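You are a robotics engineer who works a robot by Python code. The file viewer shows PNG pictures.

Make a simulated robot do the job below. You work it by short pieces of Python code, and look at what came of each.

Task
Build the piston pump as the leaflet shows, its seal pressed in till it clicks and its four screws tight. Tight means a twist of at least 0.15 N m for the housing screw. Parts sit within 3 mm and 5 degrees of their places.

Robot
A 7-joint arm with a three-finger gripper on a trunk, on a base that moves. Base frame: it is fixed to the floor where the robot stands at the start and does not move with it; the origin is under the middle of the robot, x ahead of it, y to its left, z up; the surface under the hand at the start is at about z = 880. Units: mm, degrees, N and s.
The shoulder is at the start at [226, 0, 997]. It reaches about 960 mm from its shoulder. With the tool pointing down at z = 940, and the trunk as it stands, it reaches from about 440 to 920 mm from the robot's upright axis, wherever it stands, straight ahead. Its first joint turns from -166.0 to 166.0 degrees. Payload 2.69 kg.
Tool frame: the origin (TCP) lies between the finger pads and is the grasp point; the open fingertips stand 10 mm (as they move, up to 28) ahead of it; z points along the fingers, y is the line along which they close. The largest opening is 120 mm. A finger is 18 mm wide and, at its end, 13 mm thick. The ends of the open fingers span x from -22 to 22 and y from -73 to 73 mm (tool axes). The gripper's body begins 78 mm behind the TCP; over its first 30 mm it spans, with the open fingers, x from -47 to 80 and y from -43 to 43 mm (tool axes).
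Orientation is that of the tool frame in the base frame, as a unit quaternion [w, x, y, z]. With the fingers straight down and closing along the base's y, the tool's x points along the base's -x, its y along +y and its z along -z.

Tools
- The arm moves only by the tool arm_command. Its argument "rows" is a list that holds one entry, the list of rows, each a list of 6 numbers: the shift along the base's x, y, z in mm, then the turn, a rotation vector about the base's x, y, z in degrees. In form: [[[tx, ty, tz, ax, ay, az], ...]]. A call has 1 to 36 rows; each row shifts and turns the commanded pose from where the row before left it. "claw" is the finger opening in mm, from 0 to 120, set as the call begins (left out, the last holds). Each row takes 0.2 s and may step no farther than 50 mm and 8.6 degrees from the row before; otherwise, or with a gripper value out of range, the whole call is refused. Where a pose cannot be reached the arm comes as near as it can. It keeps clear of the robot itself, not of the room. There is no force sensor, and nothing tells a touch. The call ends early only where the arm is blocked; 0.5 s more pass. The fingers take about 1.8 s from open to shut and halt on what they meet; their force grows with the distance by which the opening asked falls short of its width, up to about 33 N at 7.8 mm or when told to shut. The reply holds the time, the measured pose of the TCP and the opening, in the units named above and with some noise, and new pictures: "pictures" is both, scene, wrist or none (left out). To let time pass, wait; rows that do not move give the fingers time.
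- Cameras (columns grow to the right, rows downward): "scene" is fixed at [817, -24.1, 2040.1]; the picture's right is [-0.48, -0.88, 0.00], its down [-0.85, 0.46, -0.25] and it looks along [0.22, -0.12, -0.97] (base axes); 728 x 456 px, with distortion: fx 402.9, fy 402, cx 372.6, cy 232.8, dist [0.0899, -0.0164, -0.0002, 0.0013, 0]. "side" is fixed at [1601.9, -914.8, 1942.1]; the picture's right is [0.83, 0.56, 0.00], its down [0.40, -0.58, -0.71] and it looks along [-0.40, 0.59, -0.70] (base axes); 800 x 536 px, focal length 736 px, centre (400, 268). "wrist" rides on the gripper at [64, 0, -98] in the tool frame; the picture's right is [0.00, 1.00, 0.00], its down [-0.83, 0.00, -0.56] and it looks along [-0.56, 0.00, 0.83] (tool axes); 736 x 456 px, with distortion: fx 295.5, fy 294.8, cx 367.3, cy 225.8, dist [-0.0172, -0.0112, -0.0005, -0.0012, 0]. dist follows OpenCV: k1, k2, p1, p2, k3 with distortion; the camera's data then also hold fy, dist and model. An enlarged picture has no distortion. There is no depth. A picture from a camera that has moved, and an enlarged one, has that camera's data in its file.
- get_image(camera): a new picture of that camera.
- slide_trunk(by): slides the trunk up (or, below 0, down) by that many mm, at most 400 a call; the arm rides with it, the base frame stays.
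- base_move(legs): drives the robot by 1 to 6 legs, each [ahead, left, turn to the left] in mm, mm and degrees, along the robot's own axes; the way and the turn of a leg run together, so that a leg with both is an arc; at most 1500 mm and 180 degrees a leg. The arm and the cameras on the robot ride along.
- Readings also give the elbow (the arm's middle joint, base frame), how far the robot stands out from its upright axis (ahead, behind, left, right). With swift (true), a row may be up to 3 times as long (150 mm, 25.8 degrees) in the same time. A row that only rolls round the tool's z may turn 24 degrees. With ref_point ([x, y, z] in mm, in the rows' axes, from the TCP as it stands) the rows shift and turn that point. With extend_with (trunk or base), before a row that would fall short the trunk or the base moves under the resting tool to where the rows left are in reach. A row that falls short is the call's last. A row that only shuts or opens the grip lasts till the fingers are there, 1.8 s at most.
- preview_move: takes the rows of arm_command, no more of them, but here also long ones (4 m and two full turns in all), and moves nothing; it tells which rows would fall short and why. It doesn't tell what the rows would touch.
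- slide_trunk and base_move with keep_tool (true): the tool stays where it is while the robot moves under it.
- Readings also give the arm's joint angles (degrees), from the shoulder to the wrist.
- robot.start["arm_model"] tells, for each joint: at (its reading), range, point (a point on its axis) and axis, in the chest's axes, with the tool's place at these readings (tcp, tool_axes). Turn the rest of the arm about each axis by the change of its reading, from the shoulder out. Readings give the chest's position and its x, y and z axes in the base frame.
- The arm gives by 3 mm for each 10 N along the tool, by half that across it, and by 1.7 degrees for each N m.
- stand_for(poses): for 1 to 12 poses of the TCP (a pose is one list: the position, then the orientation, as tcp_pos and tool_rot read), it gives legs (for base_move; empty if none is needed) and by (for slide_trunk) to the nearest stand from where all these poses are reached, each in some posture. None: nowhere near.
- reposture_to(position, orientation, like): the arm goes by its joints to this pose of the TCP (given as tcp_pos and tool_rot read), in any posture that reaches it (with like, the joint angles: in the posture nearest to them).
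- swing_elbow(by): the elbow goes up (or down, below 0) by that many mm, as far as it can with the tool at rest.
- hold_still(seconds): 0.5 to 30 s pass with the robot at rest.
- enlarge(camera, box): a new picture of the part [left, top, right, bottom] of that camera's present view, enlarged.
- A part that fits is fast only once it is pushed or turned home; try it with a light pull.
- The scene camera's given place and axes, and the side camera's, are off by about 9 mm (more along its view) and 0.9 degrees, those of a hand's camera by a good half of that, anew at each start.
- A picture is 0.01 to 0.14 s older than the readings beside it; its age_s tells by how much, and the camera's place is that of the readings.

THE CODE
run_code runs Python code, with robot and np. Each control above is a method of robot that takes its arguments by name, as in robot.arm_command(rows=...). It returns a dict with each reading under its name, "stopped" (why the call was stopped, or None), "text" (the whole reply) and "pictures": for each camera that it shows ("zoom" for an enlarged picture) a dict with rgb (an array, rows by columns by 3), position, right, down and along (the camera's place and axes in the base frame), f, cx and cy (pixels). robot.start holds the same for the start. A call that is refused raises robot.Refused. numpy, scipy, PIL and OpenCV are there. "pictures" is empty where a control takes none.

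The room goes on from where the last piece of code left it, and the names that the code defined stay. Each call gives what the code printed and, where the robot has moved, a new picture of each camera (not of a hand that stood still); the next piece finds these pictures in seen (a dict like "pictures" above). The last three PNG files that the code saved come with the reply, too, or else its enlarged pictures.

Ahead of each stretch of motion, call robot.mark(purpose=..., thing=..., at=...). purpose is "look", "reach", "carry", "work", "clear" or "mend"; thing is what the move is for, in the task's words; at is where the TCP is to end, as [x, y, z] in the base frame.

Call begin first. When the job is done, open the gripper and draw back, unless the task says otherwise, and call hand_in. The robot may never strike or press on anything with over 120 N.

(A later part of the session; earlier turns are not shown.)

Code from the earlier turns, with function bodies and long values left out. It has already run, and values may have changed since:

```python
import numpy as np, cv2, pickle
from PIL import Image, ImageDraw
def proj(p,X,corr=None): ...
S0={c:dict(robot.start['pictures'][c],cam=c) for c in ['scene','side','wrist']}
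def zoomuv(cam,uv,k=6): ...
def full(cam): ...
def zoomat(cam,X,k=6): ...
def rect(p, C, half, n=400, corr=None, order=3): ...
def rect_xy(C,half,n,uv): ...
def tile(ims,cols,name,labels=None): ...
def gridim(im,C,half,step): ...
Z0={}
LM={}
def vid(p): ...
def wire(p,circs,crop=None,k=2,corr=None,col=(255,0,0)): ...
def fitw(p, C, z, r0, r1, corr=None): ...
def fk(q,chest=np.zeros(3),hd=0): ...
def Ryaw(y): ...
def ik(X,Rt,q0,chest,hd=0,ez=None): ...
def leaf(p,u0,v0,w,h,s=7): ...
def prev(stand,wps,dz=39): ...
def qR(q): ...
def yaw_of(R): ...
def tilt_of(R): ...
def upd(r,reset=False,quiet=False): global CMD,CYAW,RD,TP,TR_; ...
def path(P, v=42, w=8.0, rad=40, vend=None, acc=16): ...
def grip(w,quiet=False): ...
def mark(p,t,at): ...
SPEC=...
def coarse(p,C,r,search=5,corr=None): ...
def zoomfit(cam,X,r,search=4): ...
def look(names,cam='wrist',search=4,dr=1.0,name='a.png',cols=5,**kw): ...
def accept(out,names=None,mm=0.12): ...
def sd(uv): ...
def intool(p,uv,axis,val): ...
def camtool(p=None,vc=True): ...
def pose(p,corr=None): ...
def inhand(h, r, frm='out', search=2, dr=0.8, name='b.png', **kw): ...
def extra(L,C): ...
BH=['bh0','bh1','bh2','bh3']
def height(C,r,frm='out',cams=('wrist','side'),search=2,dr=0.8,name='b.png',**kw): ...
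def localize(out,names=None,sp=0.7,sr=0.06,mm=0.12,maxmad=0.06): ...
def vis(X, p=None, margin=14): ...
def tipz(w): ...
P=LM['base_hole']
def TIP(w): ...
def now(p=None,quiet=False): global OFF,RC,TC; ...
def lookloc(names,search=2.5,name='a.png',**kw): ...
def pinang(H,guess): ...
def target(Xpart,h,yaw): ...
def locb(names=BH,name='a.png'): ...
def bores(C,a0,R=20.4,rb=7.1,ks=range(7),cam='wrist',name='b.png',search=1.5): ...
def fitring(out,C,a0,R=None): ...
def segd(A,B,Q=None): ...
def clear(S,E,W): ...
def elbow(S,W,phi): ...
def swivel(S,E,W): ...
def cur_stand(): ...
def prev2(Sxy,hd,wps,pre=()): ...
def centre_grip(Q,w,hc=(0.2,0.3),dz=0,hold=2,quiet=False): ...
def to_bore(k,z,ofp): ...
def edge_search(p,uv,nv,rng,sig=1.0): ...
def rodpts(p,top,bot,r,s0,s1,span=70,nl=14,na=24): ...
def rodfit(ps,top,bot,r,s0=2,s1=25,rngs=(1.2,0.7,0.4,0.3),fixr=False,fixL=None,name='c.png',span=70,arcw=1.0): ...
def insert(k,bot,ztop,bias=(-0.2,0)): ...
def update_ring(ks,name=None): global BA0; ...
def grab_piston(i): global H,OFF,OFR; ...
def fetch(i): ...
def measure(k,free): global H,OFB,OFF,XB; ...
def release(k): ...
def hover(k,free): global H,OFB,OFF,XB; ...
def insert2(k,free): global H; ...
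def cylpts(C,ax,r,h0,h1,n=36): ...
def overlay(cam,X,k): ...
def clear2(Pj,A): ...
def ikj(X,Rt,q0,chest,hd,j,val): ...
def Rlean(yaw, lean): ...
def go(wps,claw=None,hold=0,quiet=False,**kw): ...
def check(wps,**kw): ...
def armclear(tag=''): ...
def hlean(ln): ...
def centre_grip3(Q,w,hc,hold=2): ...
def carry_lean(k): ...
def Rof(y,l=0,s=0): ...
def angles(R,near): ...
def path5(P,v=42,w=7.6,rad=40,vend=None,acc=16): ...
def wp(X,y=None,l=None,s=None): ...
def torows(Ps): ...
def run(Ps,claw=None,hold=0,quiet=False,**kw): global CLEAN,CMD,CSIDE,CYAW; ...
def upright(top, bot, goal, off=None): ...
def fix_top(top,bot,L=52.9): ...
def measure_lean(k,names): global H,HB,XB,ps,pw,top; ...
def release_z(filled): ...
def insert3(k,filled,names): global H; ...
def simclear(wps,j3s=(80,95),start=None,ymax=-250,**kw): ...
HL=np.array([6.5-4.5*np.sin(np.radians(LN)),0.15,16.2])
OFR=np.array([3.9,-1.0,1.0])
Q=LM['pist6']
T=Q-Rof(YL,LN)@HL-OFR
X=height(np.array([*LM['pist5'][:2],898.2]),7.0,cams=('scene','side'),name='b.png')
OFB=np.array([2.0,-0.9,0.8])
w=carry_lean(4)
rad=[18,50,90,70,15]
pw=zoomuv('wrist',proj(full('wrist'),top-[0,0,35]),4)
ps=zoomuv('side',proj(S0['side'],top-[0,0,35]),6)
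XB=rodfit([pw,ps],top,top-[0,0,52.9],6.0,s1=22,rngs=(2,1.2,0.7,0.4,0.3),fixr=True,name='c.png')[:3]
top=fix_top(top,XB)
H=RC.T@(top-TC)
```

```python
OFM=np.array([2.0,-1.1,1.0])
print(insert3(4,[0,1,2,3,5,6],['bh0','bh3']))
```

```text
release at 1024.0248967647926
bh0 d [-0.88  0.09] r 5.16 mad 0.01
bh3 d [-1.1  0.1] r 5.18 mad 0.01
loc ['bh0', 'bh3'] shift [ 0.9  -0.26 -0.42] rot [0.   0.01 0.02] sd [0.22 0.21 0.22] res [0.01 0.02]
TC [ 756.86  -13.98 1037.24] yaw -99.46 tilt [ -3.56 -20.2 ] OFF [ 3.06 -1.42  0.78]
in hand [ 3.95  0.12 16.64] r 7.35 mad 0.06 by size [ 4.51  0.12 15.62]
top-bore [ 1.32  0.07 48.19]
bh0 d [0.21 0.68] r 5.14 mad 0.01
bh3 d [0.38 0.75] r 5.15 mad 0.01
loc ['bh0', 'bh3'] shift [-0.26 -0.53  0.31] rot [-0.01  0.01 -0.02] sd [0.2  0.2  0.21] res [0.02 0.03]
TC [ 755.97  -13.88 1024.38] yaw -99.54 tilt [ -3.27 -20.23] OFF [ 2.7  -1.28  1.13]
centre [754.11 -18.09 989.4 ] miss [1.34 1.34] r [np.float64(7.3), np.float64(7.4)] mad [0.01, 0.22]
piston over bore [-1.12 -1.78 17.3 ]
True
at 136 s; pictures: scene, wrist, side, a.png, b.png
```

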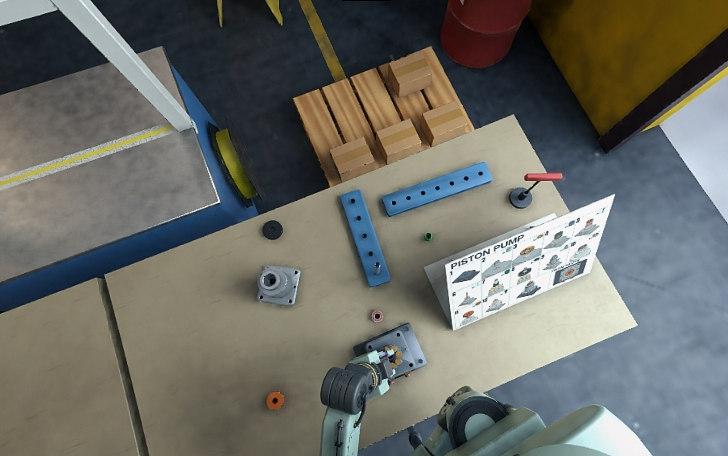

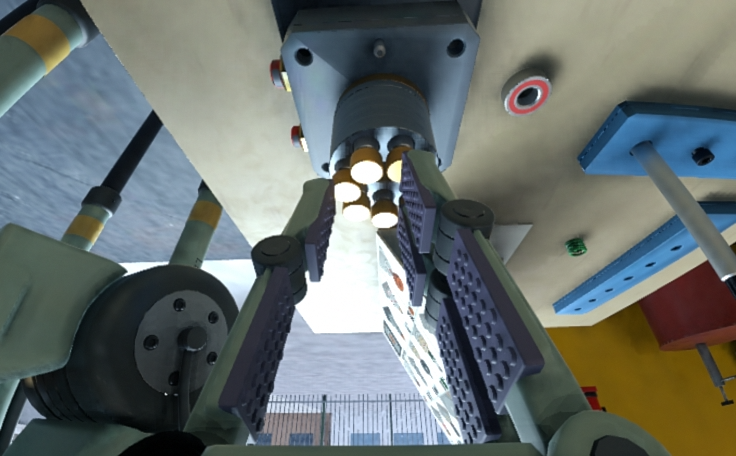

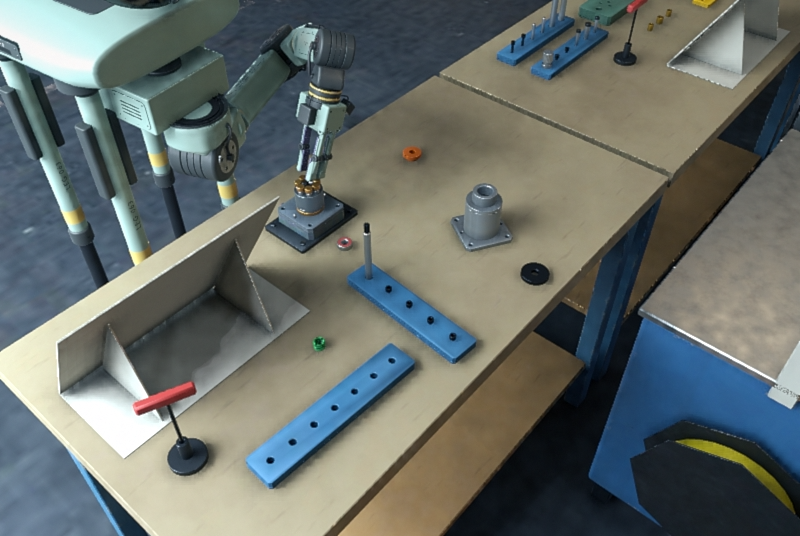

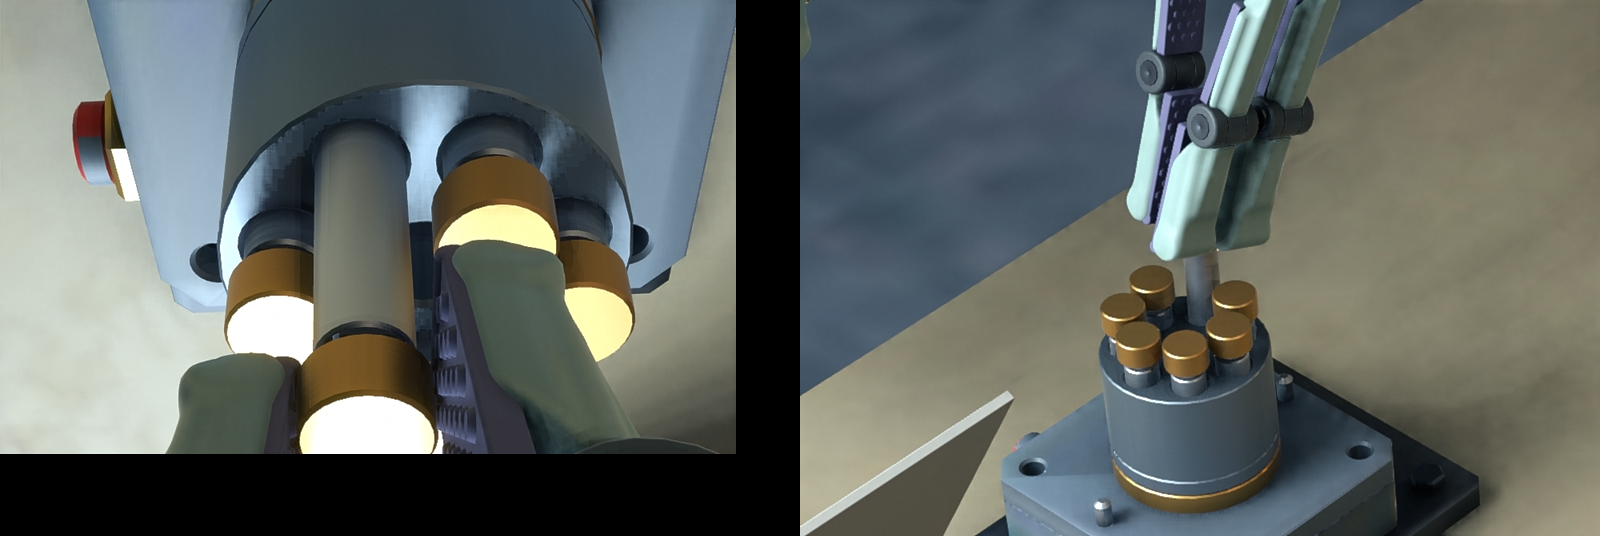

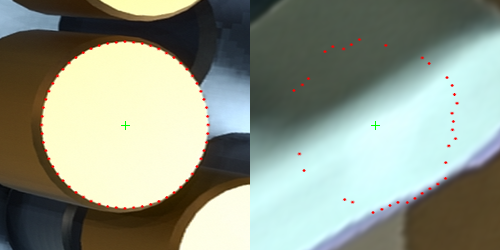

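```python
Sh=LM['shaft']; print(Sh)
OFR=np.array([3.2,-0.3,0.3]); YP=-45.5
T=np.array([Sh[0],Sh[1],994.0])-OFR
mark('reach','shaft',T)
w=[wp([CMD[0],CMD[1],1062]),wp([T[0]-20,T[1]+8,1082],YP,0,0),wp([T[0],T[1],1075],YP,0,0),wp(T,YP,0,0)]
assert go(w,rad=[22,30,12],claw=30,hold=1); OFF=OFR.copy(); now()
o=lookloc(['screw0','screw1','screw2','screw3','bearing'],search=3,dr=0.6); print('shaft in tool',RC.T@(Sh-TC))
ps=zoomuv('side',proj(S0['side'],P+[0,0,60]),6); Image.fromarray(wire(ps,[(np.array([*LM['bore%d'%k][:2],990.1]),7.28) for k in range(7)],crop=80,k=3)).save('c.png')
```

```text
[ 973.93 -114.42 1037.89]
t 139.4 tcp [ 972.1 -114.4  995.7] yaw -45.54 tilt [0.39 0.33] | err [ 1.37 -0.28  2.  ] -0.04 | grip 29.4 elbow [744.0, 160.7, 1174.5] q [-62.5, 110.9, 72.6, 113.9, -115.8, -96.5, -10.1] chest [462.2, -121.3, 1037.4] 
screw0 d [0.39 2.17] r 4.06 mad 0.12
screw1 d [-1.62  0.2 ] r 4.00 mad 0.11
screw2 d [-0.8   1.27] r 3.75 mad 0.11
screw3 d [ 2.8 -0. ] r 3.66 mad 0.09
no landmark
shaft in tool [ -0.66   0.96 -43.15]
at 139 s; pictures: scene, wrist, side, a.png, c.png
```

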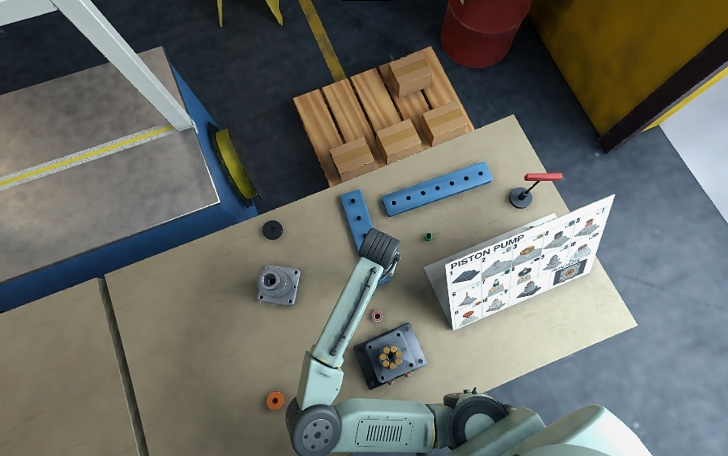

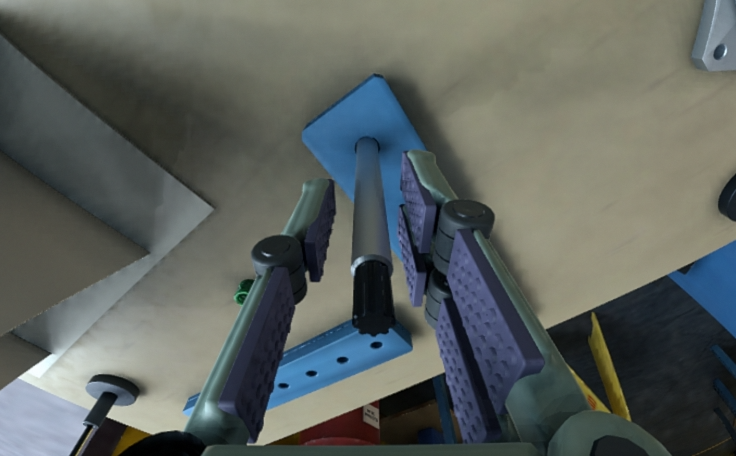

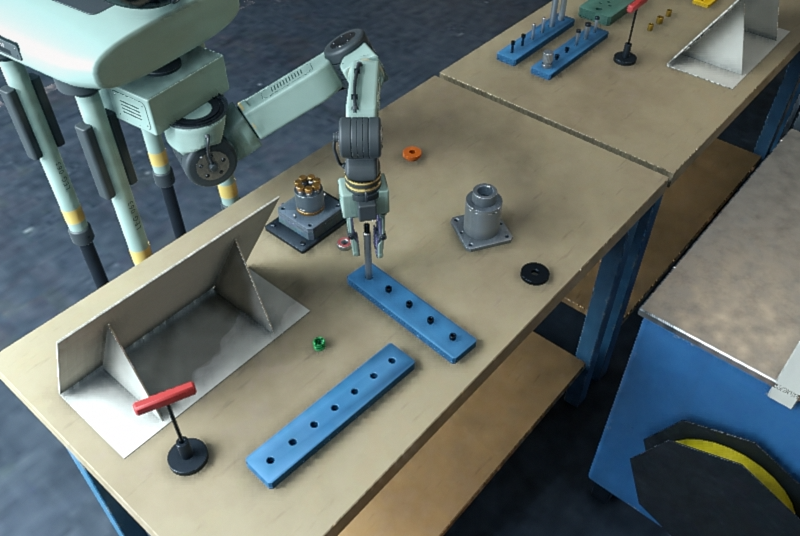

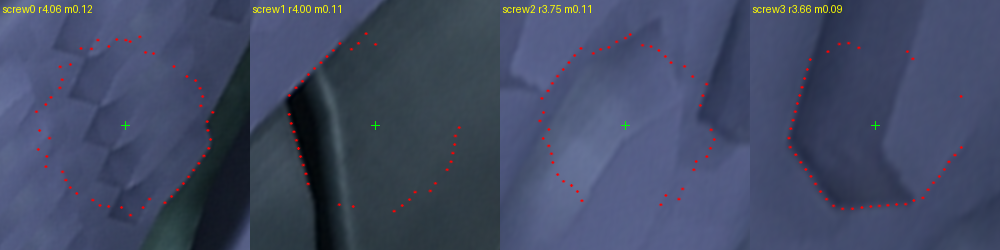

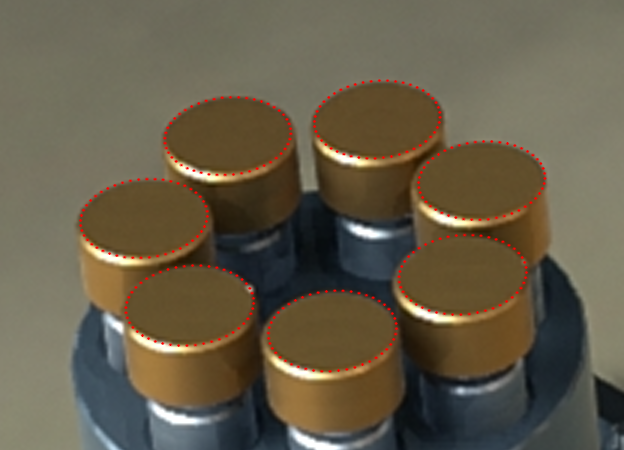

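```python
o=look(['hh1'],search=3,name='a.png')
p=zoomat('wrist',Sh,4); im=rect(p,Sh,10,400); Image.fromarray(np.clip(im.astype(float)*2.0,0,255).astype(np.uint8)).save('b.png')
pw=zoomuv('wrist',(368,240),2); Image.fromarray(cv2.resize(pw['rgb'],None,fx=1.5,fy=1.5)).save('c.png')
```

```text
hh1 d [0.06 0.7 ] r 5.15 mad 0.03
at 139 s; pictures: a.png, b.png, c.png
```

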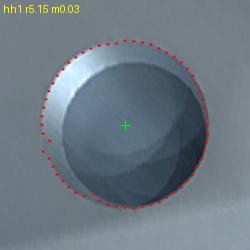

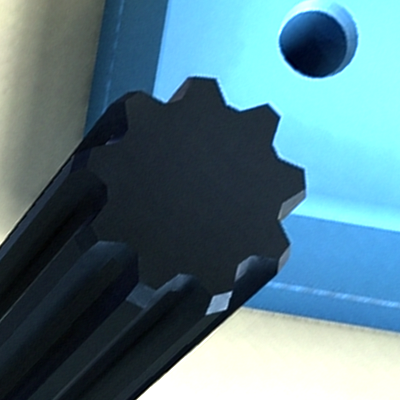

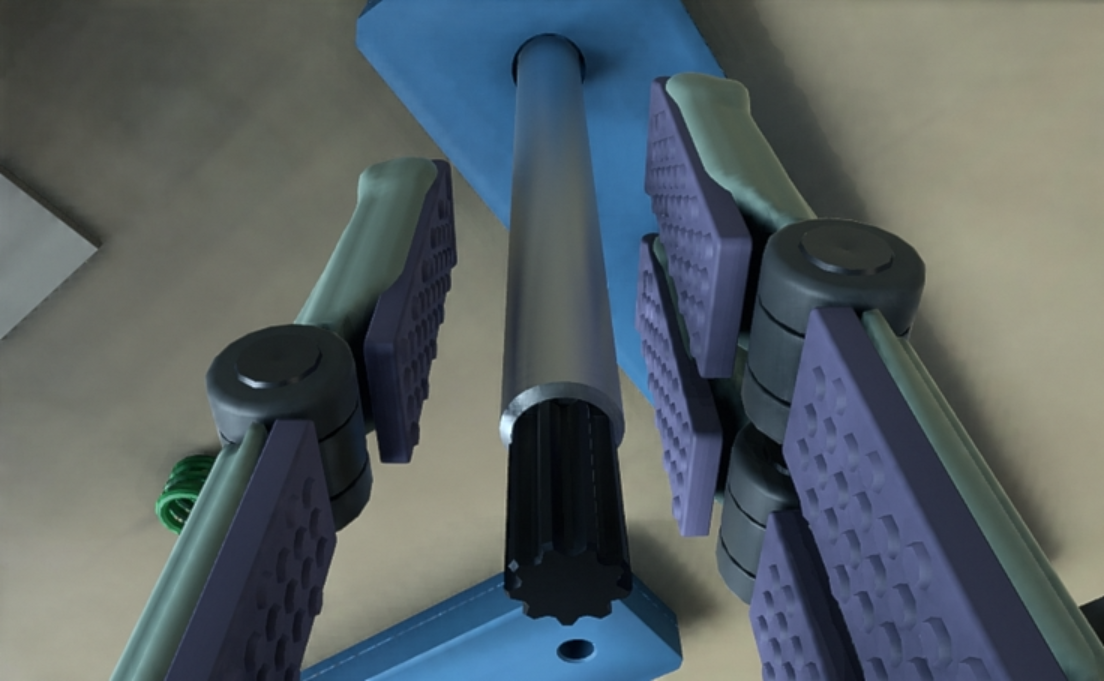

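```python
Cs=rect_xy(Sh,10,400,(198,185)); o['shaft']=dict(p=p,uv=proj(p,Cs),r=5.5,mad=0.01,C=Cs); SPEC['shaft']=(5.5,'in'); localize(o,mm=0.12)
Qs=np.array([Sh[0],Sh[1],990.]); h=RC.T@(Qs-TC); print(h)
d=RC@np.r_[h[:2]-[0.2,0.6],0]; d[2]=994.2-TC[2]
run(np.array([wp(CMD+d,YP,0,0.35)]),claw=5,hold=2); now()
o=look(['hh1'],search=3,name=None); localize(o)
pw=zoomuv('wrist',(368,240),2); Image.fromarray(cv2.resize(pw['rgb'],None,fx=1.5,fy=1.5)).save('c.png')
```

```text
loc ['hh1', 'shaft'] shift [-0.26 -0.48 -0.43] rot [-0.01  0.01  0.08] sd [0.14 0.19 0.29] res [0.06 0.07]
TC [ 972.8  -114.82  994.32] yaw -45.49 tilt [0.36 0.4 ] OFF [ 2.07 -0.7   0.62]
[-0.51  1.04  4.33]
t 140.1 tcp [ 973.1 -115.9  994.5] yaw -45.54 tilt [ 0.17 -0.19] | err [ 1.56 -1.59  0.92] -0.04 | grip 12.6 elbow [741.0, 161.3, 1170.5] q [-62.4, 110.7, 72.6, 113.6, -116.0, -96.5, -10.0] chest [461.8, -122.6, 1037.0] 
hh1 d [-0.16 -0.38] r 5.14 mad 0.03
loc ['hh1'] shift [0.   0.19 0.15] rot [0.   0.01 0.  ] sd [0.57 0.38 0.47] res [0.01]
TC [ 973.5  -114.88  994.55] yaw -45.55 tilt [ 0.16 -0.1 ] OFF [ 1.96 -0.56  0.97]
at 140 s; pictures: scene, wrist, side, c.png
```

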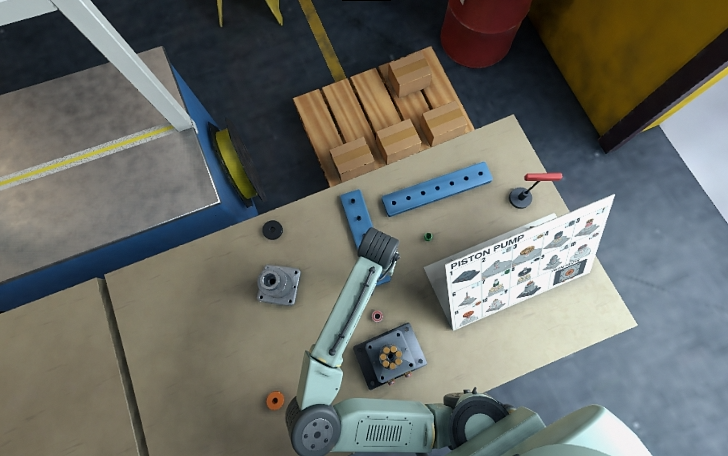

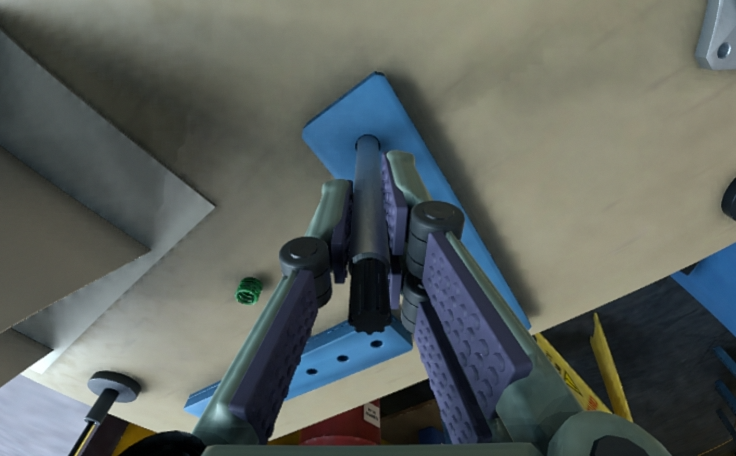

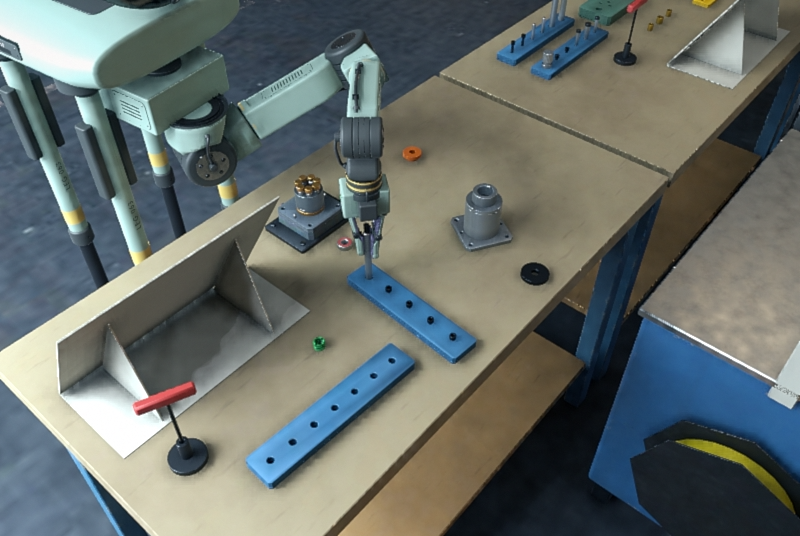

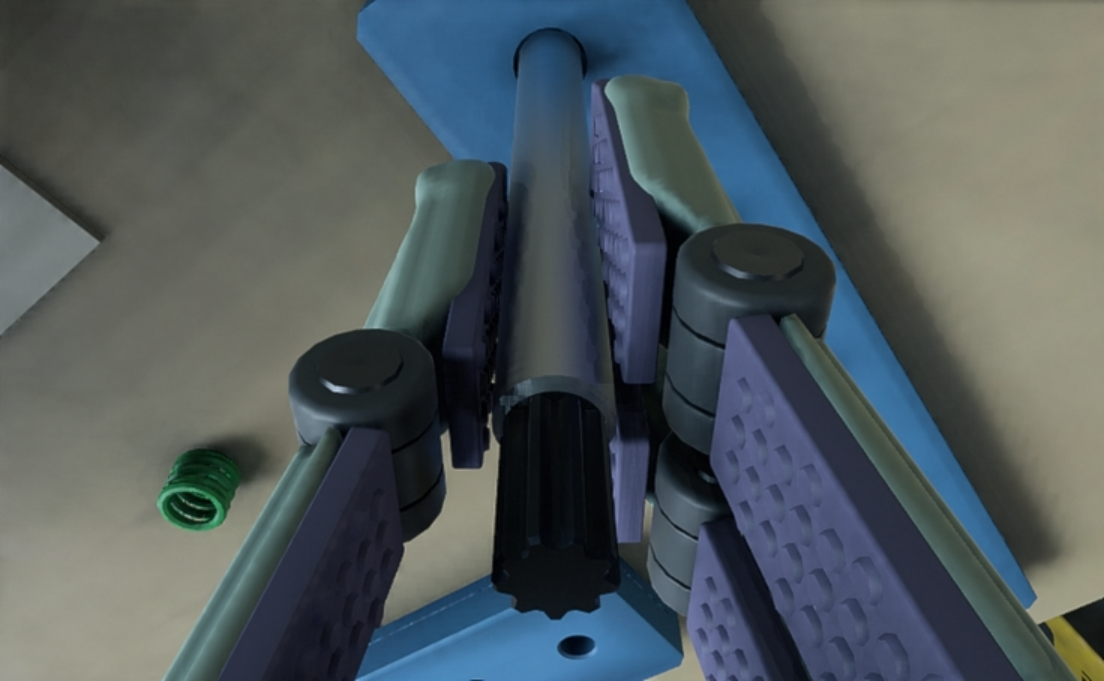

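```python
OFB=np.array([2.3,-1.0,0.2]); Cc=LM['boreC']
T=np.array([P[0],P[1],1104.])-Rof(YP)@[0.2,0.6,0]-OFB
w=[wp(CMD+[0,0,45]),wp([900,-80,1100]),wp([T[0]+25,T[1]-8,1115]),wp([T[0],T[1],1113]),wp(T)]; rad=[20,50,15,6]
rows=torows(path5([wp(CMD)]+w,rad=rad)); pv=robot.preview_move(rows=[rows])['text']; print(pv)
if 'every row' in pv:
    mark('carry','shaft',[T[0],T[1],1020])
    assert go(w,rad=rad,hold=1,vend=3); OFF=OFB.copy(); now()
    o=locb(BH)
    b0=TC+RC@[0.2,0.6,108]; pw=zoomuv('wrist',proj(full('wrist'),b0+[0,0,15]),5); ps=zoomuv('side',proj(S0['side'],b0+[0,0,45]),6)
    tile([wire(pw,[(b0,7)],k=1),wire(ps,[(b0,7),(TC+RC@[0.2,0.6,-43.4],5.5)],k=1)],2,'c.png')
```

```text
every row is in reach
t 142.5 tcp [ 760.9  -35.7 1105.7] yaw -45.54 tilt [ 0.06 -0.15] | err [ 1.62 -0.5   1.9 ] -0.04 | grip 12.4 elbow [547.4, 210.9, 1181.1] q [-95.7, 109.1, 37.7, 129.2, -141.5, -111.7, -7.7] chest [463.1, -122.0, 1037.3] 
bh0 d [-0.5   0.48] r 5.15 mad 0.02
bh1 d [-1.37 -0.29] r 5.31 mad 0.11
bh2 d [-0.41  0.68] r 5.17 mad 0.02
bh3 d [-0.36  0.53] r 5.17 mad 0.01
loc ['bh0', 'bh2', 'bh3'] shift [ 0.31 -0.43  0.42] rot [-0.02  0.01 -0.03] sd [0.27 0.28 0.21] res [0.02 0.02 0.01]
TC [ 761.59  -36.36 1105.12] yaw -45.48 tilt [ 0.09 -0.17] OFF [ 2.31 -1.17  1.32]
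at 143 s; pictures: scene, wrist, side, a.png, c.png
```

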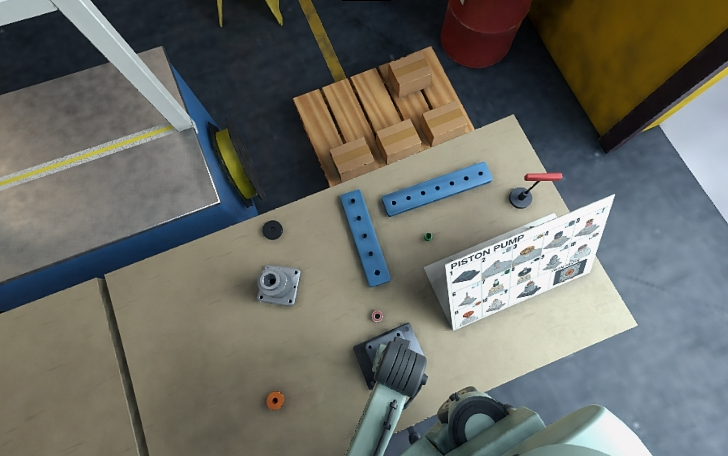

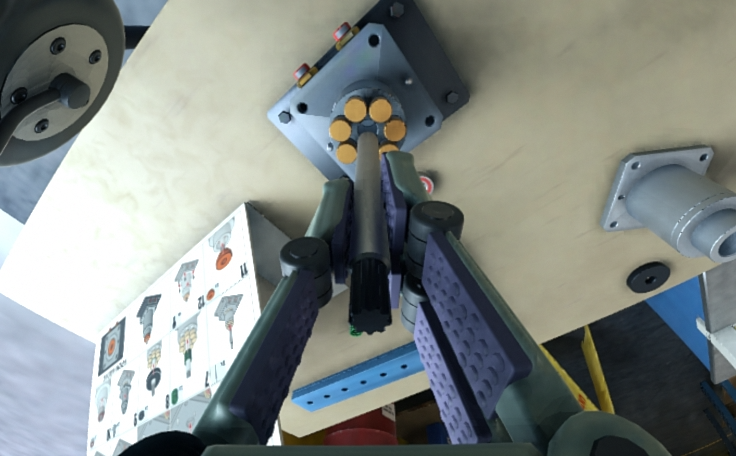

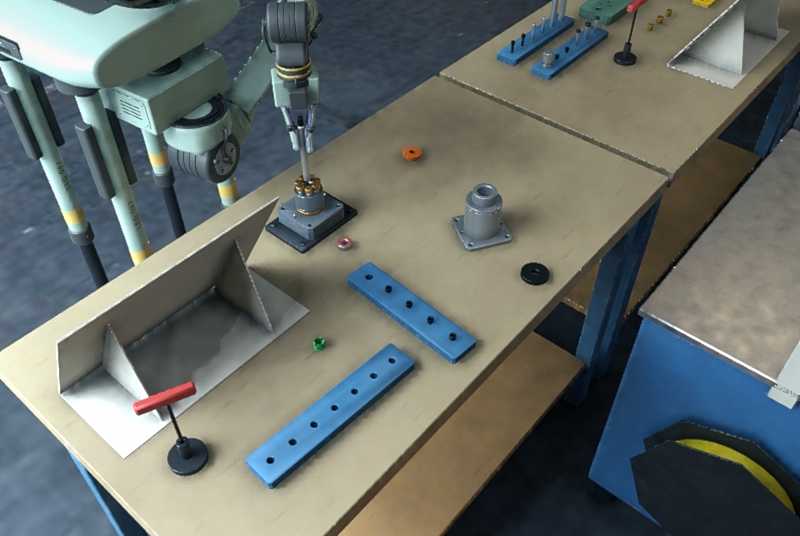

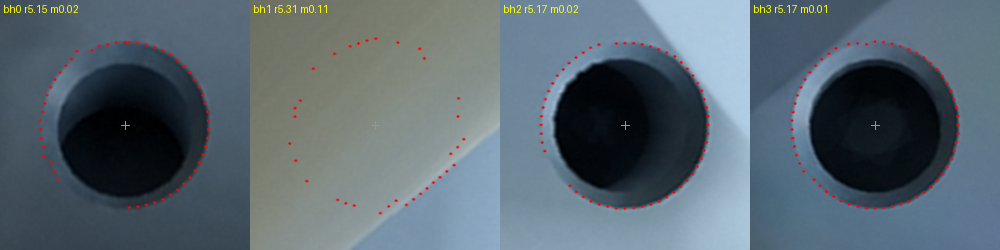

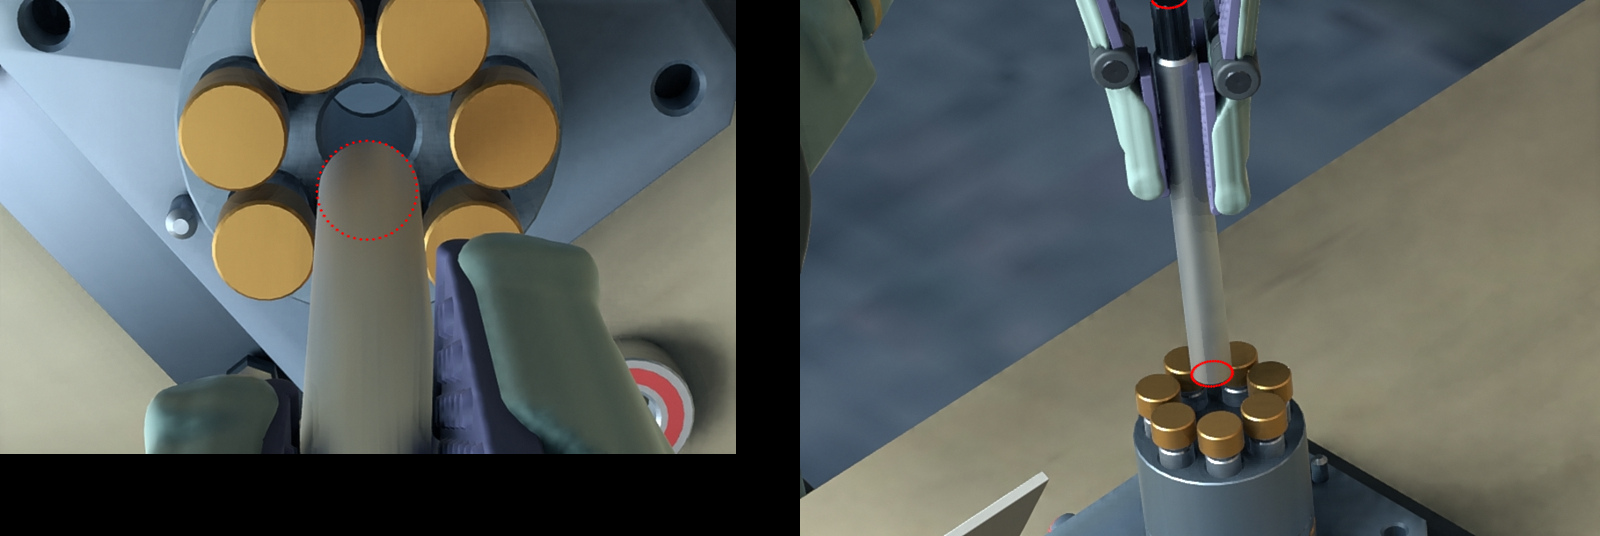

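```python
top=TC+RC@[0.2,0.65,0]
x=rodfit([pw,ps],top,b0-RC@[0,0,0.5],7.0,s1=60,rngs=(1.2,0.7,0.4,0.3),name='c.png'); XB=x[:3]; HB=RC.T@(XB-TC)
print('off',XB-P,XB-LM['boreC'],'top-bot',top-XB)
OFM=np.array([2.5,-0.7,0.6])
goal=(P[:2]+LM['boreC'][:2])/2; e=goal-XB[:2]-0.4*(OFM-OFF)[:2]; dz=972.1-5-XB[2]; print(e,dz)
go([wp([CMD[0]+e[0],CMD[1]+e[1],CMD[2]-5]),wp([CMD[0]+e[0],CMD[1]+e[1],CMD[2]+dz])],v=7,vend=2,acc=5,rad=2); now()
o=locb(['bh0','bh2','bh3'],name=None); print('end',TC+RC@HB-P)
pw=zoomuv('wrist',proj(full('wrist'),TC+RC@[0,0,80]),5); ps=zoomuv('side',proj(S0['side'],P+[0,0,110]),6)
tile([wire(pw,[(TC+RC@HB,7)],k=1),ps['rgb']],2,'b.png')
```

```text
rod end [762.1  -35.91 997.84] r 7.01 L 107.27 in tool [  0.31   0.78 107.27] mad 0.072
off [ 0.23 -0.28 75.72] [ 0.33 -0.71 25.74] top-bot [ -0.18   0.15 107.27]
[-0.35  0.31] -30.7404856980678
t 144.2 tcp [ 761.1  -34.4 1075.3] yaw -45.54 tilt [ 0.06 -0.15] | err [2.17 0.49 2.24] -0.04 | grip 12.4 elbow [527.6, 211.3, 1179.9] q [-99.4, 109.2, 40.8, 133.4, -139.8, -107.0, -4.8] chest [461.9, -121.3, 1035.0] 
bh0 d [-0.43  0.15] r 5.16 mad 0.01
bh2 d [-0.71  0.21] r 5.18 mad 0.02
bh3 d [-0.55  0.33] r 5.18 mad 0.01
loc ['bh0', 'bh2', 'bh3'] shift [ 0.54 -0.27 -0.38] rot [-0.01  0.04 -0.06] sd [0.27 0.25 0.19] res [0.04 0.03 0.03]
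TC [ 761.81  -35.82 1074.39] yaw -45.51 tilt [ 0.04 -0.16] OFF [ 2.88 -0.93  1.33]
end [ 0.36  0.28 44.99]
at 144 s; pictures: scene, wrist, side, c.png, b.png
```

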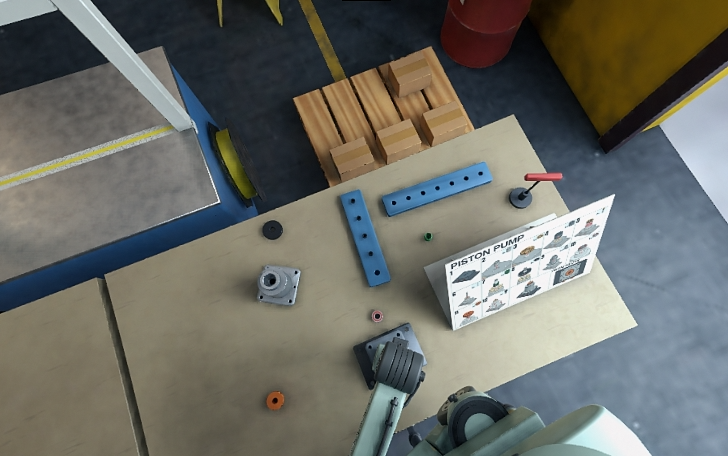

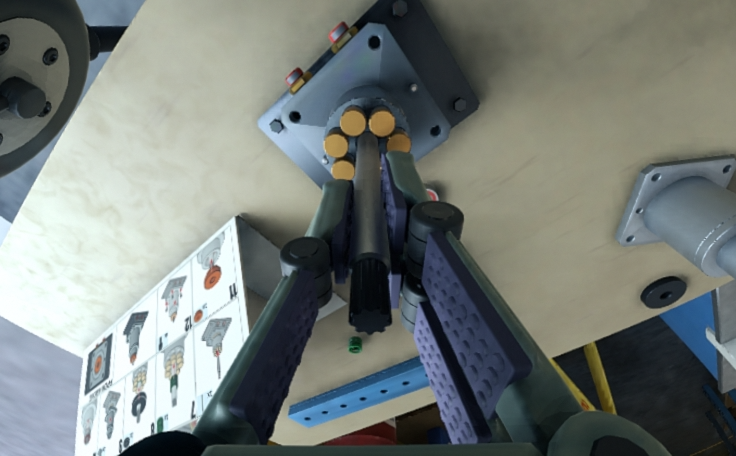

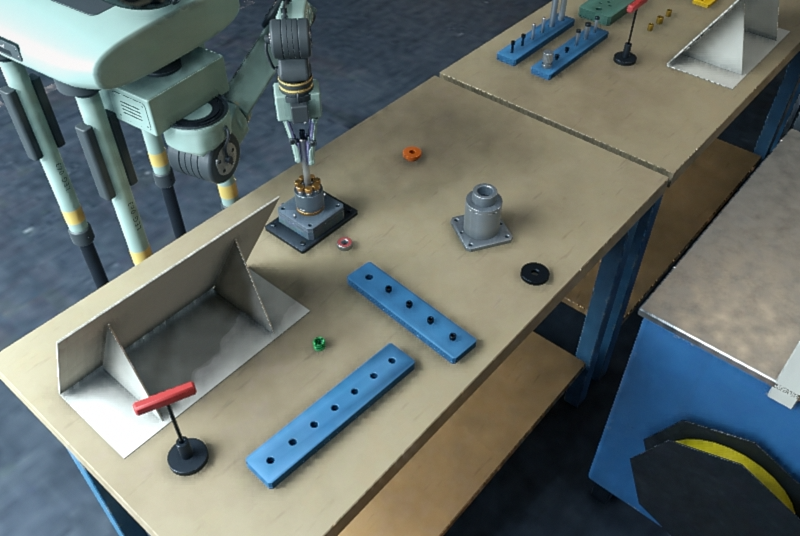

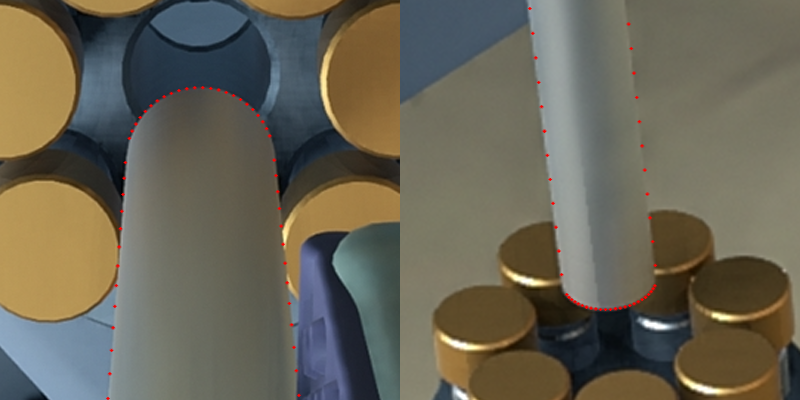

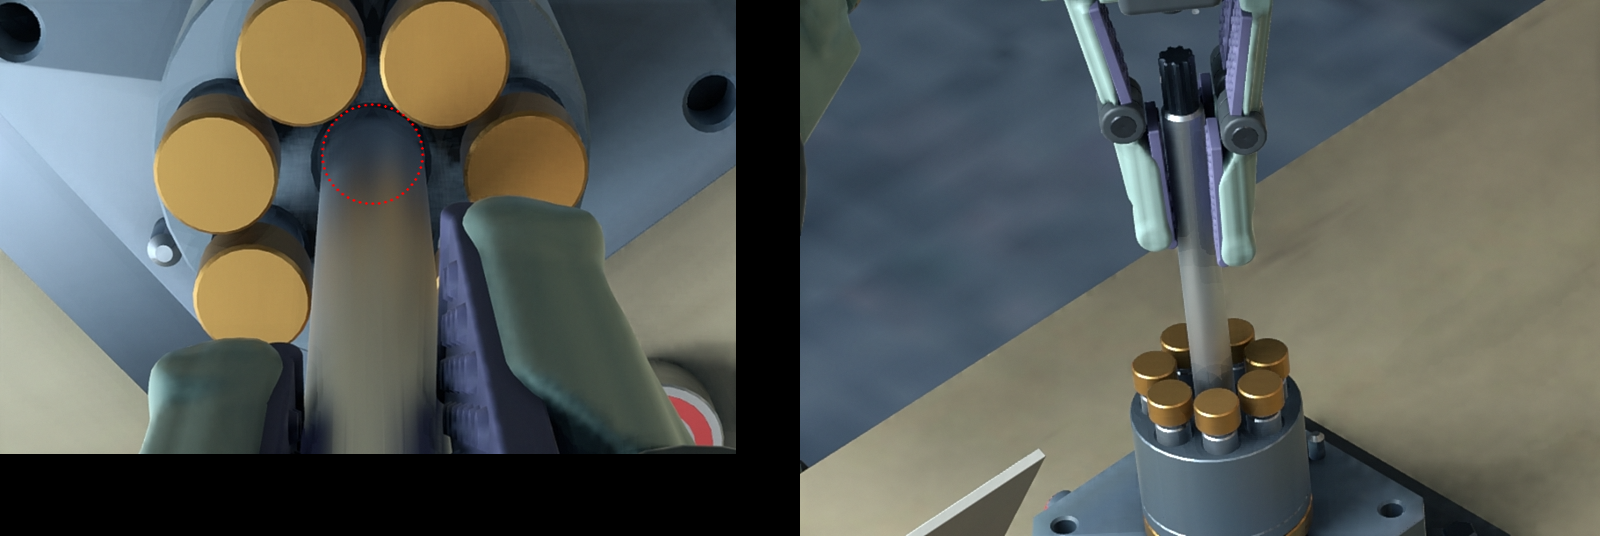

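```python
go([wp([CMD[0]-0.2,CMD[1]-0.15,CMD[2]-53.6])],v=7,vend=2,acc=5); now()
o=locb(['bh0','bh2','bh3'],name=None); print('end',TC+RC@HB-P)
def shaft_top(guess,name='b.png',cams=('wrist','side')):
    ims=[]; 
    for c in cams:
        p=zoomat(c,guess,4 if c=='wrist' else 6); im=rect(p,guess,10,400); im=np.clip(im.astype(float)*2.2,0,255).astype(np.uint8); cv2.circle(im,(200,200),112,(255,0,0),1); ims.append(im)
    tile(ims,len(ims),name)
shaft_top(np.array([P[0],P[1],1064.0]))
```

```text
t 146.4 tcp [ 761.1  -34.6 1022. ] yaw -45.43 tilt [-0.04 -0.11] | err [2.37 0.44 2.54] 0.07 | grip 12.4 elbow [525.9, 222.4, 1152.3] q [-100.1, 104.9, 46.4, 140.6, -134.1, -102.8, -5.9] chest [462.4, -121.0, 1037.2] 
bh0 d [-0.37  0.18] r 5.16 mad 0.01
bh2 d [-0.45  0.27] r 5.17 mad 0.01
bh3 d [-0.38  0.28] r 5.17 mad 0.01
loc ['bh0', 'bh2', 'bh3'] shift [ 0.37 -0.24 -0.04] rot [-0.01  0.02 -0.03] sd [0.2  0.21 0.15] res [0.02 0.02 0.02]
TC [ 761.88  -35.49 1020.92] yaw -45.47 tilt [ 0.06 -0.17] OFF [ 3.15 -0.44  1.46]
end [ 0.46  0.6  -8.48]
at 146 s; pictures: scene, wrist, side, b.png
```

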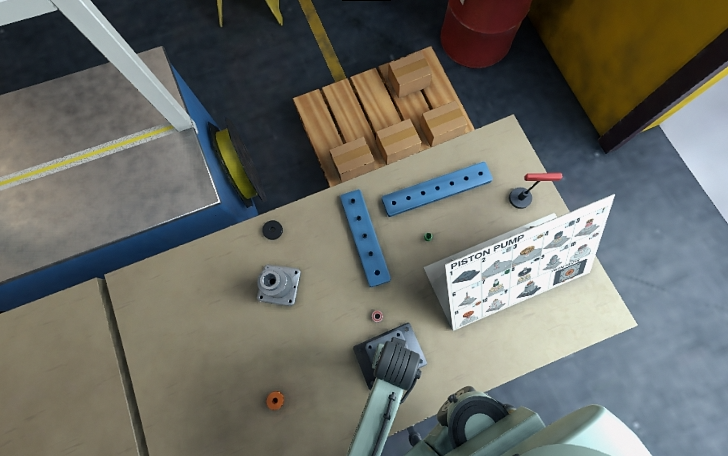

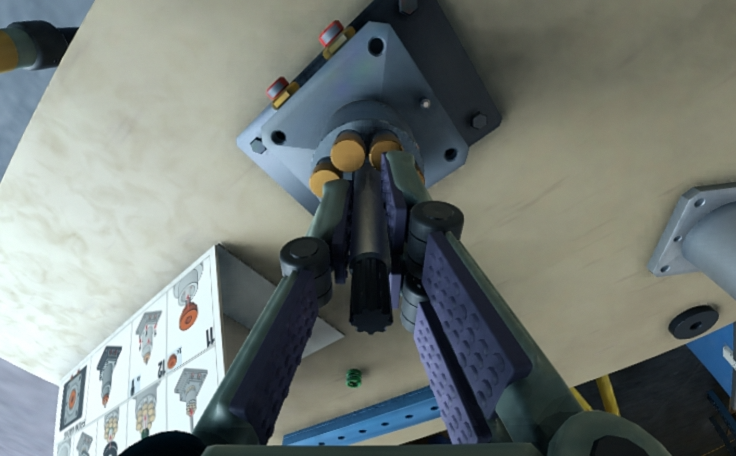

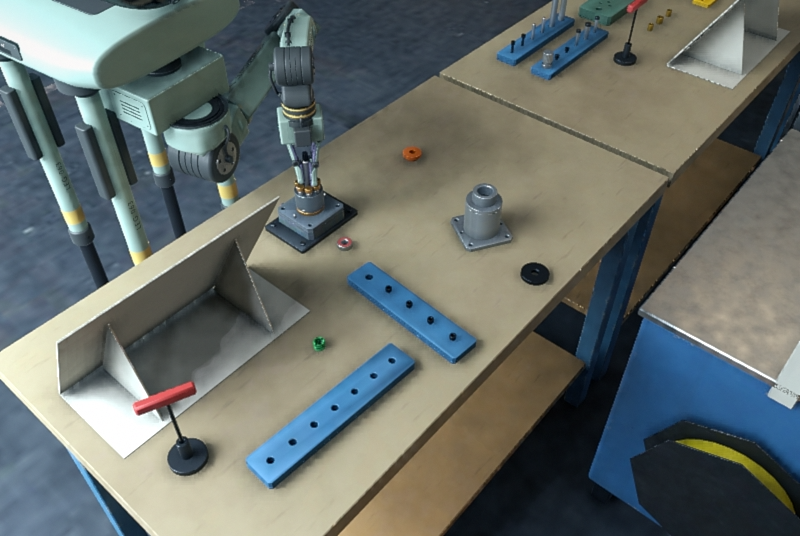

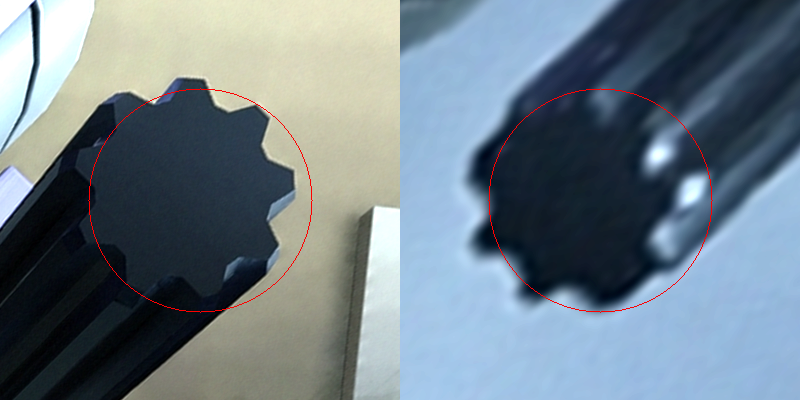

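```python
mark('clear','shaft',[CMD[0],CMD[1],1105])
grip(34,quiet=True); now(); o=locb(['bh0','bh2','bh3'],name=None)
shaft_top(np.array([P[0],P[1],1064.0]))
Sp=LM['spring']; print(Sp)
ims=[gridim(rect(Z0['spring'][c],Sp,16,400),Sp,16,1) for c in ('scene','side')]; tile(ims,2,'a.png')
OFR=np.array([3.0,-0.4,0.3])
T=np.array([Sp[0],Sp[1],914.5])-OFR
w=[wp([CMD[0],CMD[1],1112]),wp([960,-70,1075]),wp([T[0]+20,T[1]+70,1000]),wp([T[0],T[1],960]),wp(T)]; rad=[12,70,50,25]
simclear(w,rad=rad,j3s=(60,75,90),ymax=-60); check(w,rad=rad)
```

```text
bh0 d [-0.14  0.46] r 5.16 mad 0.01
bh2 d [-0.3   0.49] r 5.17 mad 0.01
bh3 d [-0.22  0.55] r 5.17 mad 0.01
loc ['bh0', 'bh2', 'bh3'] shift [ 0.24 -0.49 -0.17] rot [-0.01  0.01 -0.04] sd [0.2  0.21 0.15] res [0.02 0.02 0.01]
TC [ 761.93  -35.46 1020.81] yaw -45.47 tilt [ 0.07 -0.17] OFF [ 3.2  -0.42  1.35]
[ 994.72 -297.24  896.89]
j3 60 [134, 123, 106, 86, 74, 71, 69, 64, 60, 61, 62]
j3 75 [136, 125, 107, 86, 75, 72, 70, 66, 59, 58, 59]
j3 90 [140, 132, 116, 96, 84, 78, 73, 66, 59, 53, 52]
17 rows: every row is in reach
at 147 s; pictures: scene, wrist, side, b.png, a.png
```

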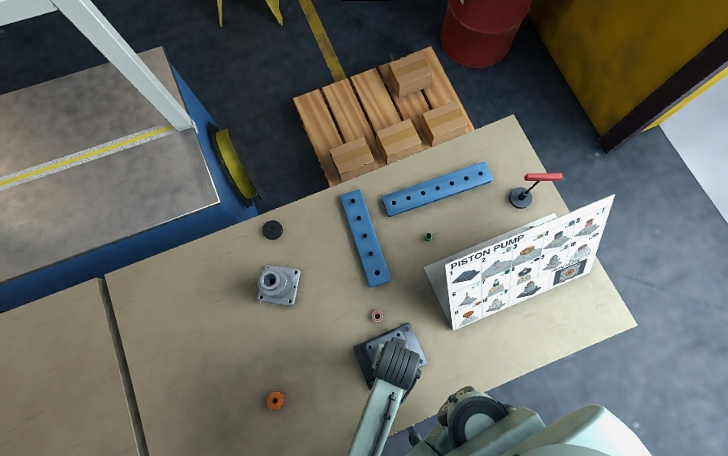

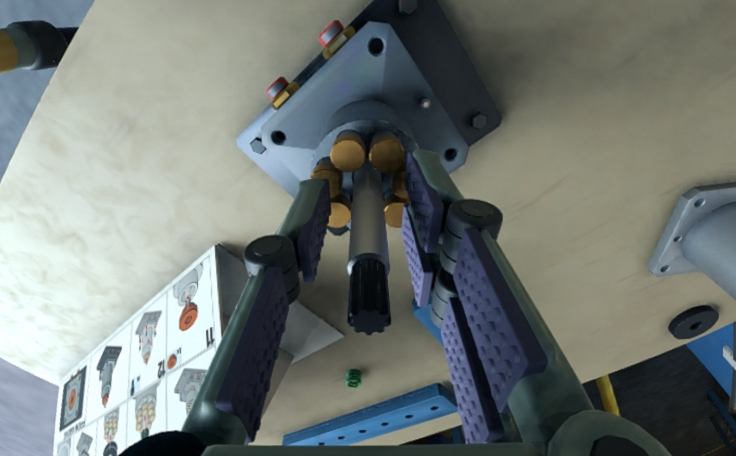

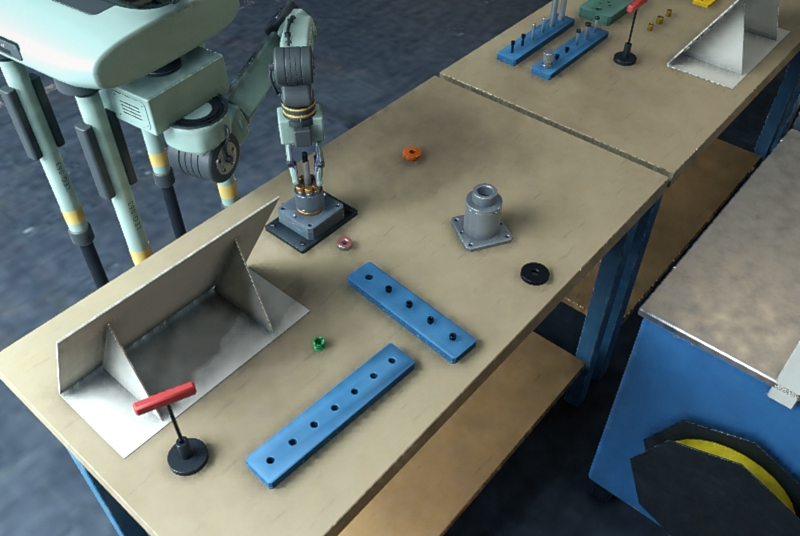

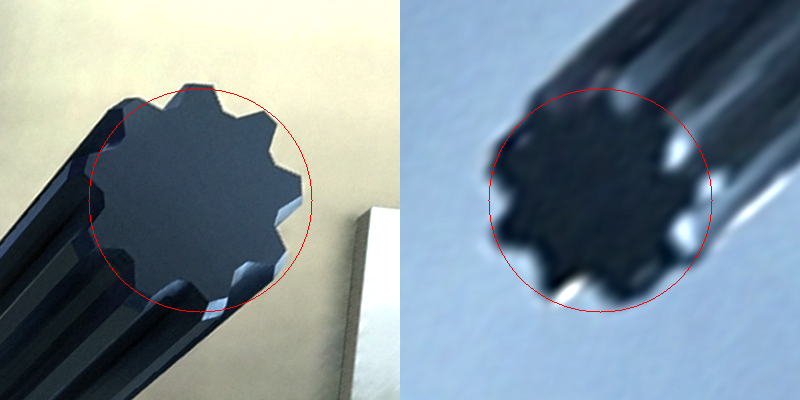

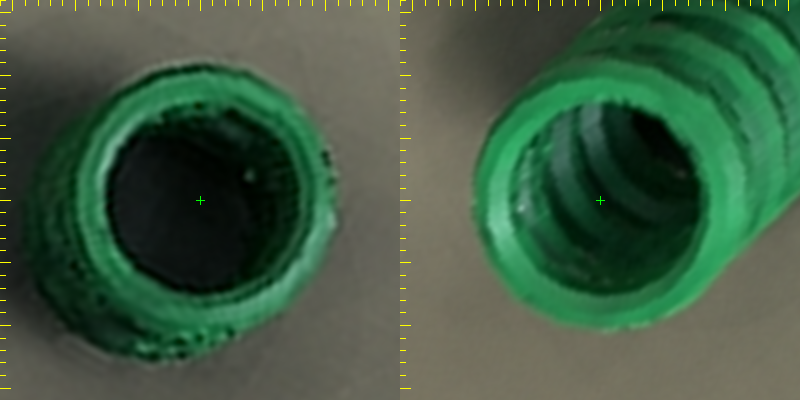

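```python
LM['spring']=Sp+[0.2,-0.45,0.1]; Sp=LM['spring']; SPEC['spring']=(7.75,'out'); ST=np.array([762.1,-35.3,1064.0])
T=np.array([Sp[0],Sp[1],914.5])-OFR
w=[wp([CMD[0],CMD[1],1110]),wp([960,-70,1075]),wp([T[0]+20,T[1]+70,1000]),wp([T[0],T[1],960]),wp(T)]
mark('reach','spring',T)
assert go(w,rad=rad,claw=36,hold=1); armclear(); OFF=OFR.copy(); now()
o=look(['spring','screw0','screw1'],search=3,dr=0.8)
pw=zoomuv('wrist',(368,200),4); Image.fromarray(pw['rgb']).save('c.png')
```

```text
t 152.6 tcp [ 996.  -298.3  921.6] yaw -45.39 tilt [0.73 0.56] | err [ 4.08 -1.01  7.4 ] 0.11 | grip 36.0 elbow [856.3, 36.1, 1178.8] q [-33.6, 112.7, 88.2, 108.0, -111.3, -85.0, -28.0] chest [461.7, -121.9, 1036.5] STOP stopped in row 18: the arm was blocked; the commanded pose is now the measured one
t: 152.6
tcp_pos: [996.0, -298.3, 921.6]
tool_rot: [0.004, 0.386, 0.923, 0.007]
grip_width: 36.0
joint angles: [-33.6, 112.7, 88.2, 108.0, -111.3, -85.0, -28.0]
elbow: [856.3, 36.1, 1178.8]
joints allow a turn about the tool's z of: [200.0, -150.0]
trunk travel left (down, up): [-614.0, -1.0]
robot x, y, heading: [334.7, -122.3, 0.3]
stands out: [704.0, 306.0, 306.0, 306.0]
chest position: [461.7, -121.9, 1036.5]
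chest axes: [[1.0, 0.0085, -0.0003], [-0.0085, 1.0, 0.0], [0.0003, 0.0001, 1.0]]
stopped in row 18: the arm was blocked; the commanded pose is now the measured one
Traceback (most recent call last):
  File "code83", line 6, in <module>
    assert go(w,rad=rad,claw=36,hold=1); armclear(); OFF=OFR.copy(); now()
           ~~^^^^^^^^^^^^^^^^^^^^^^^^^^
AssertionError
at 153 s; pictures: scene, wrist, side
```

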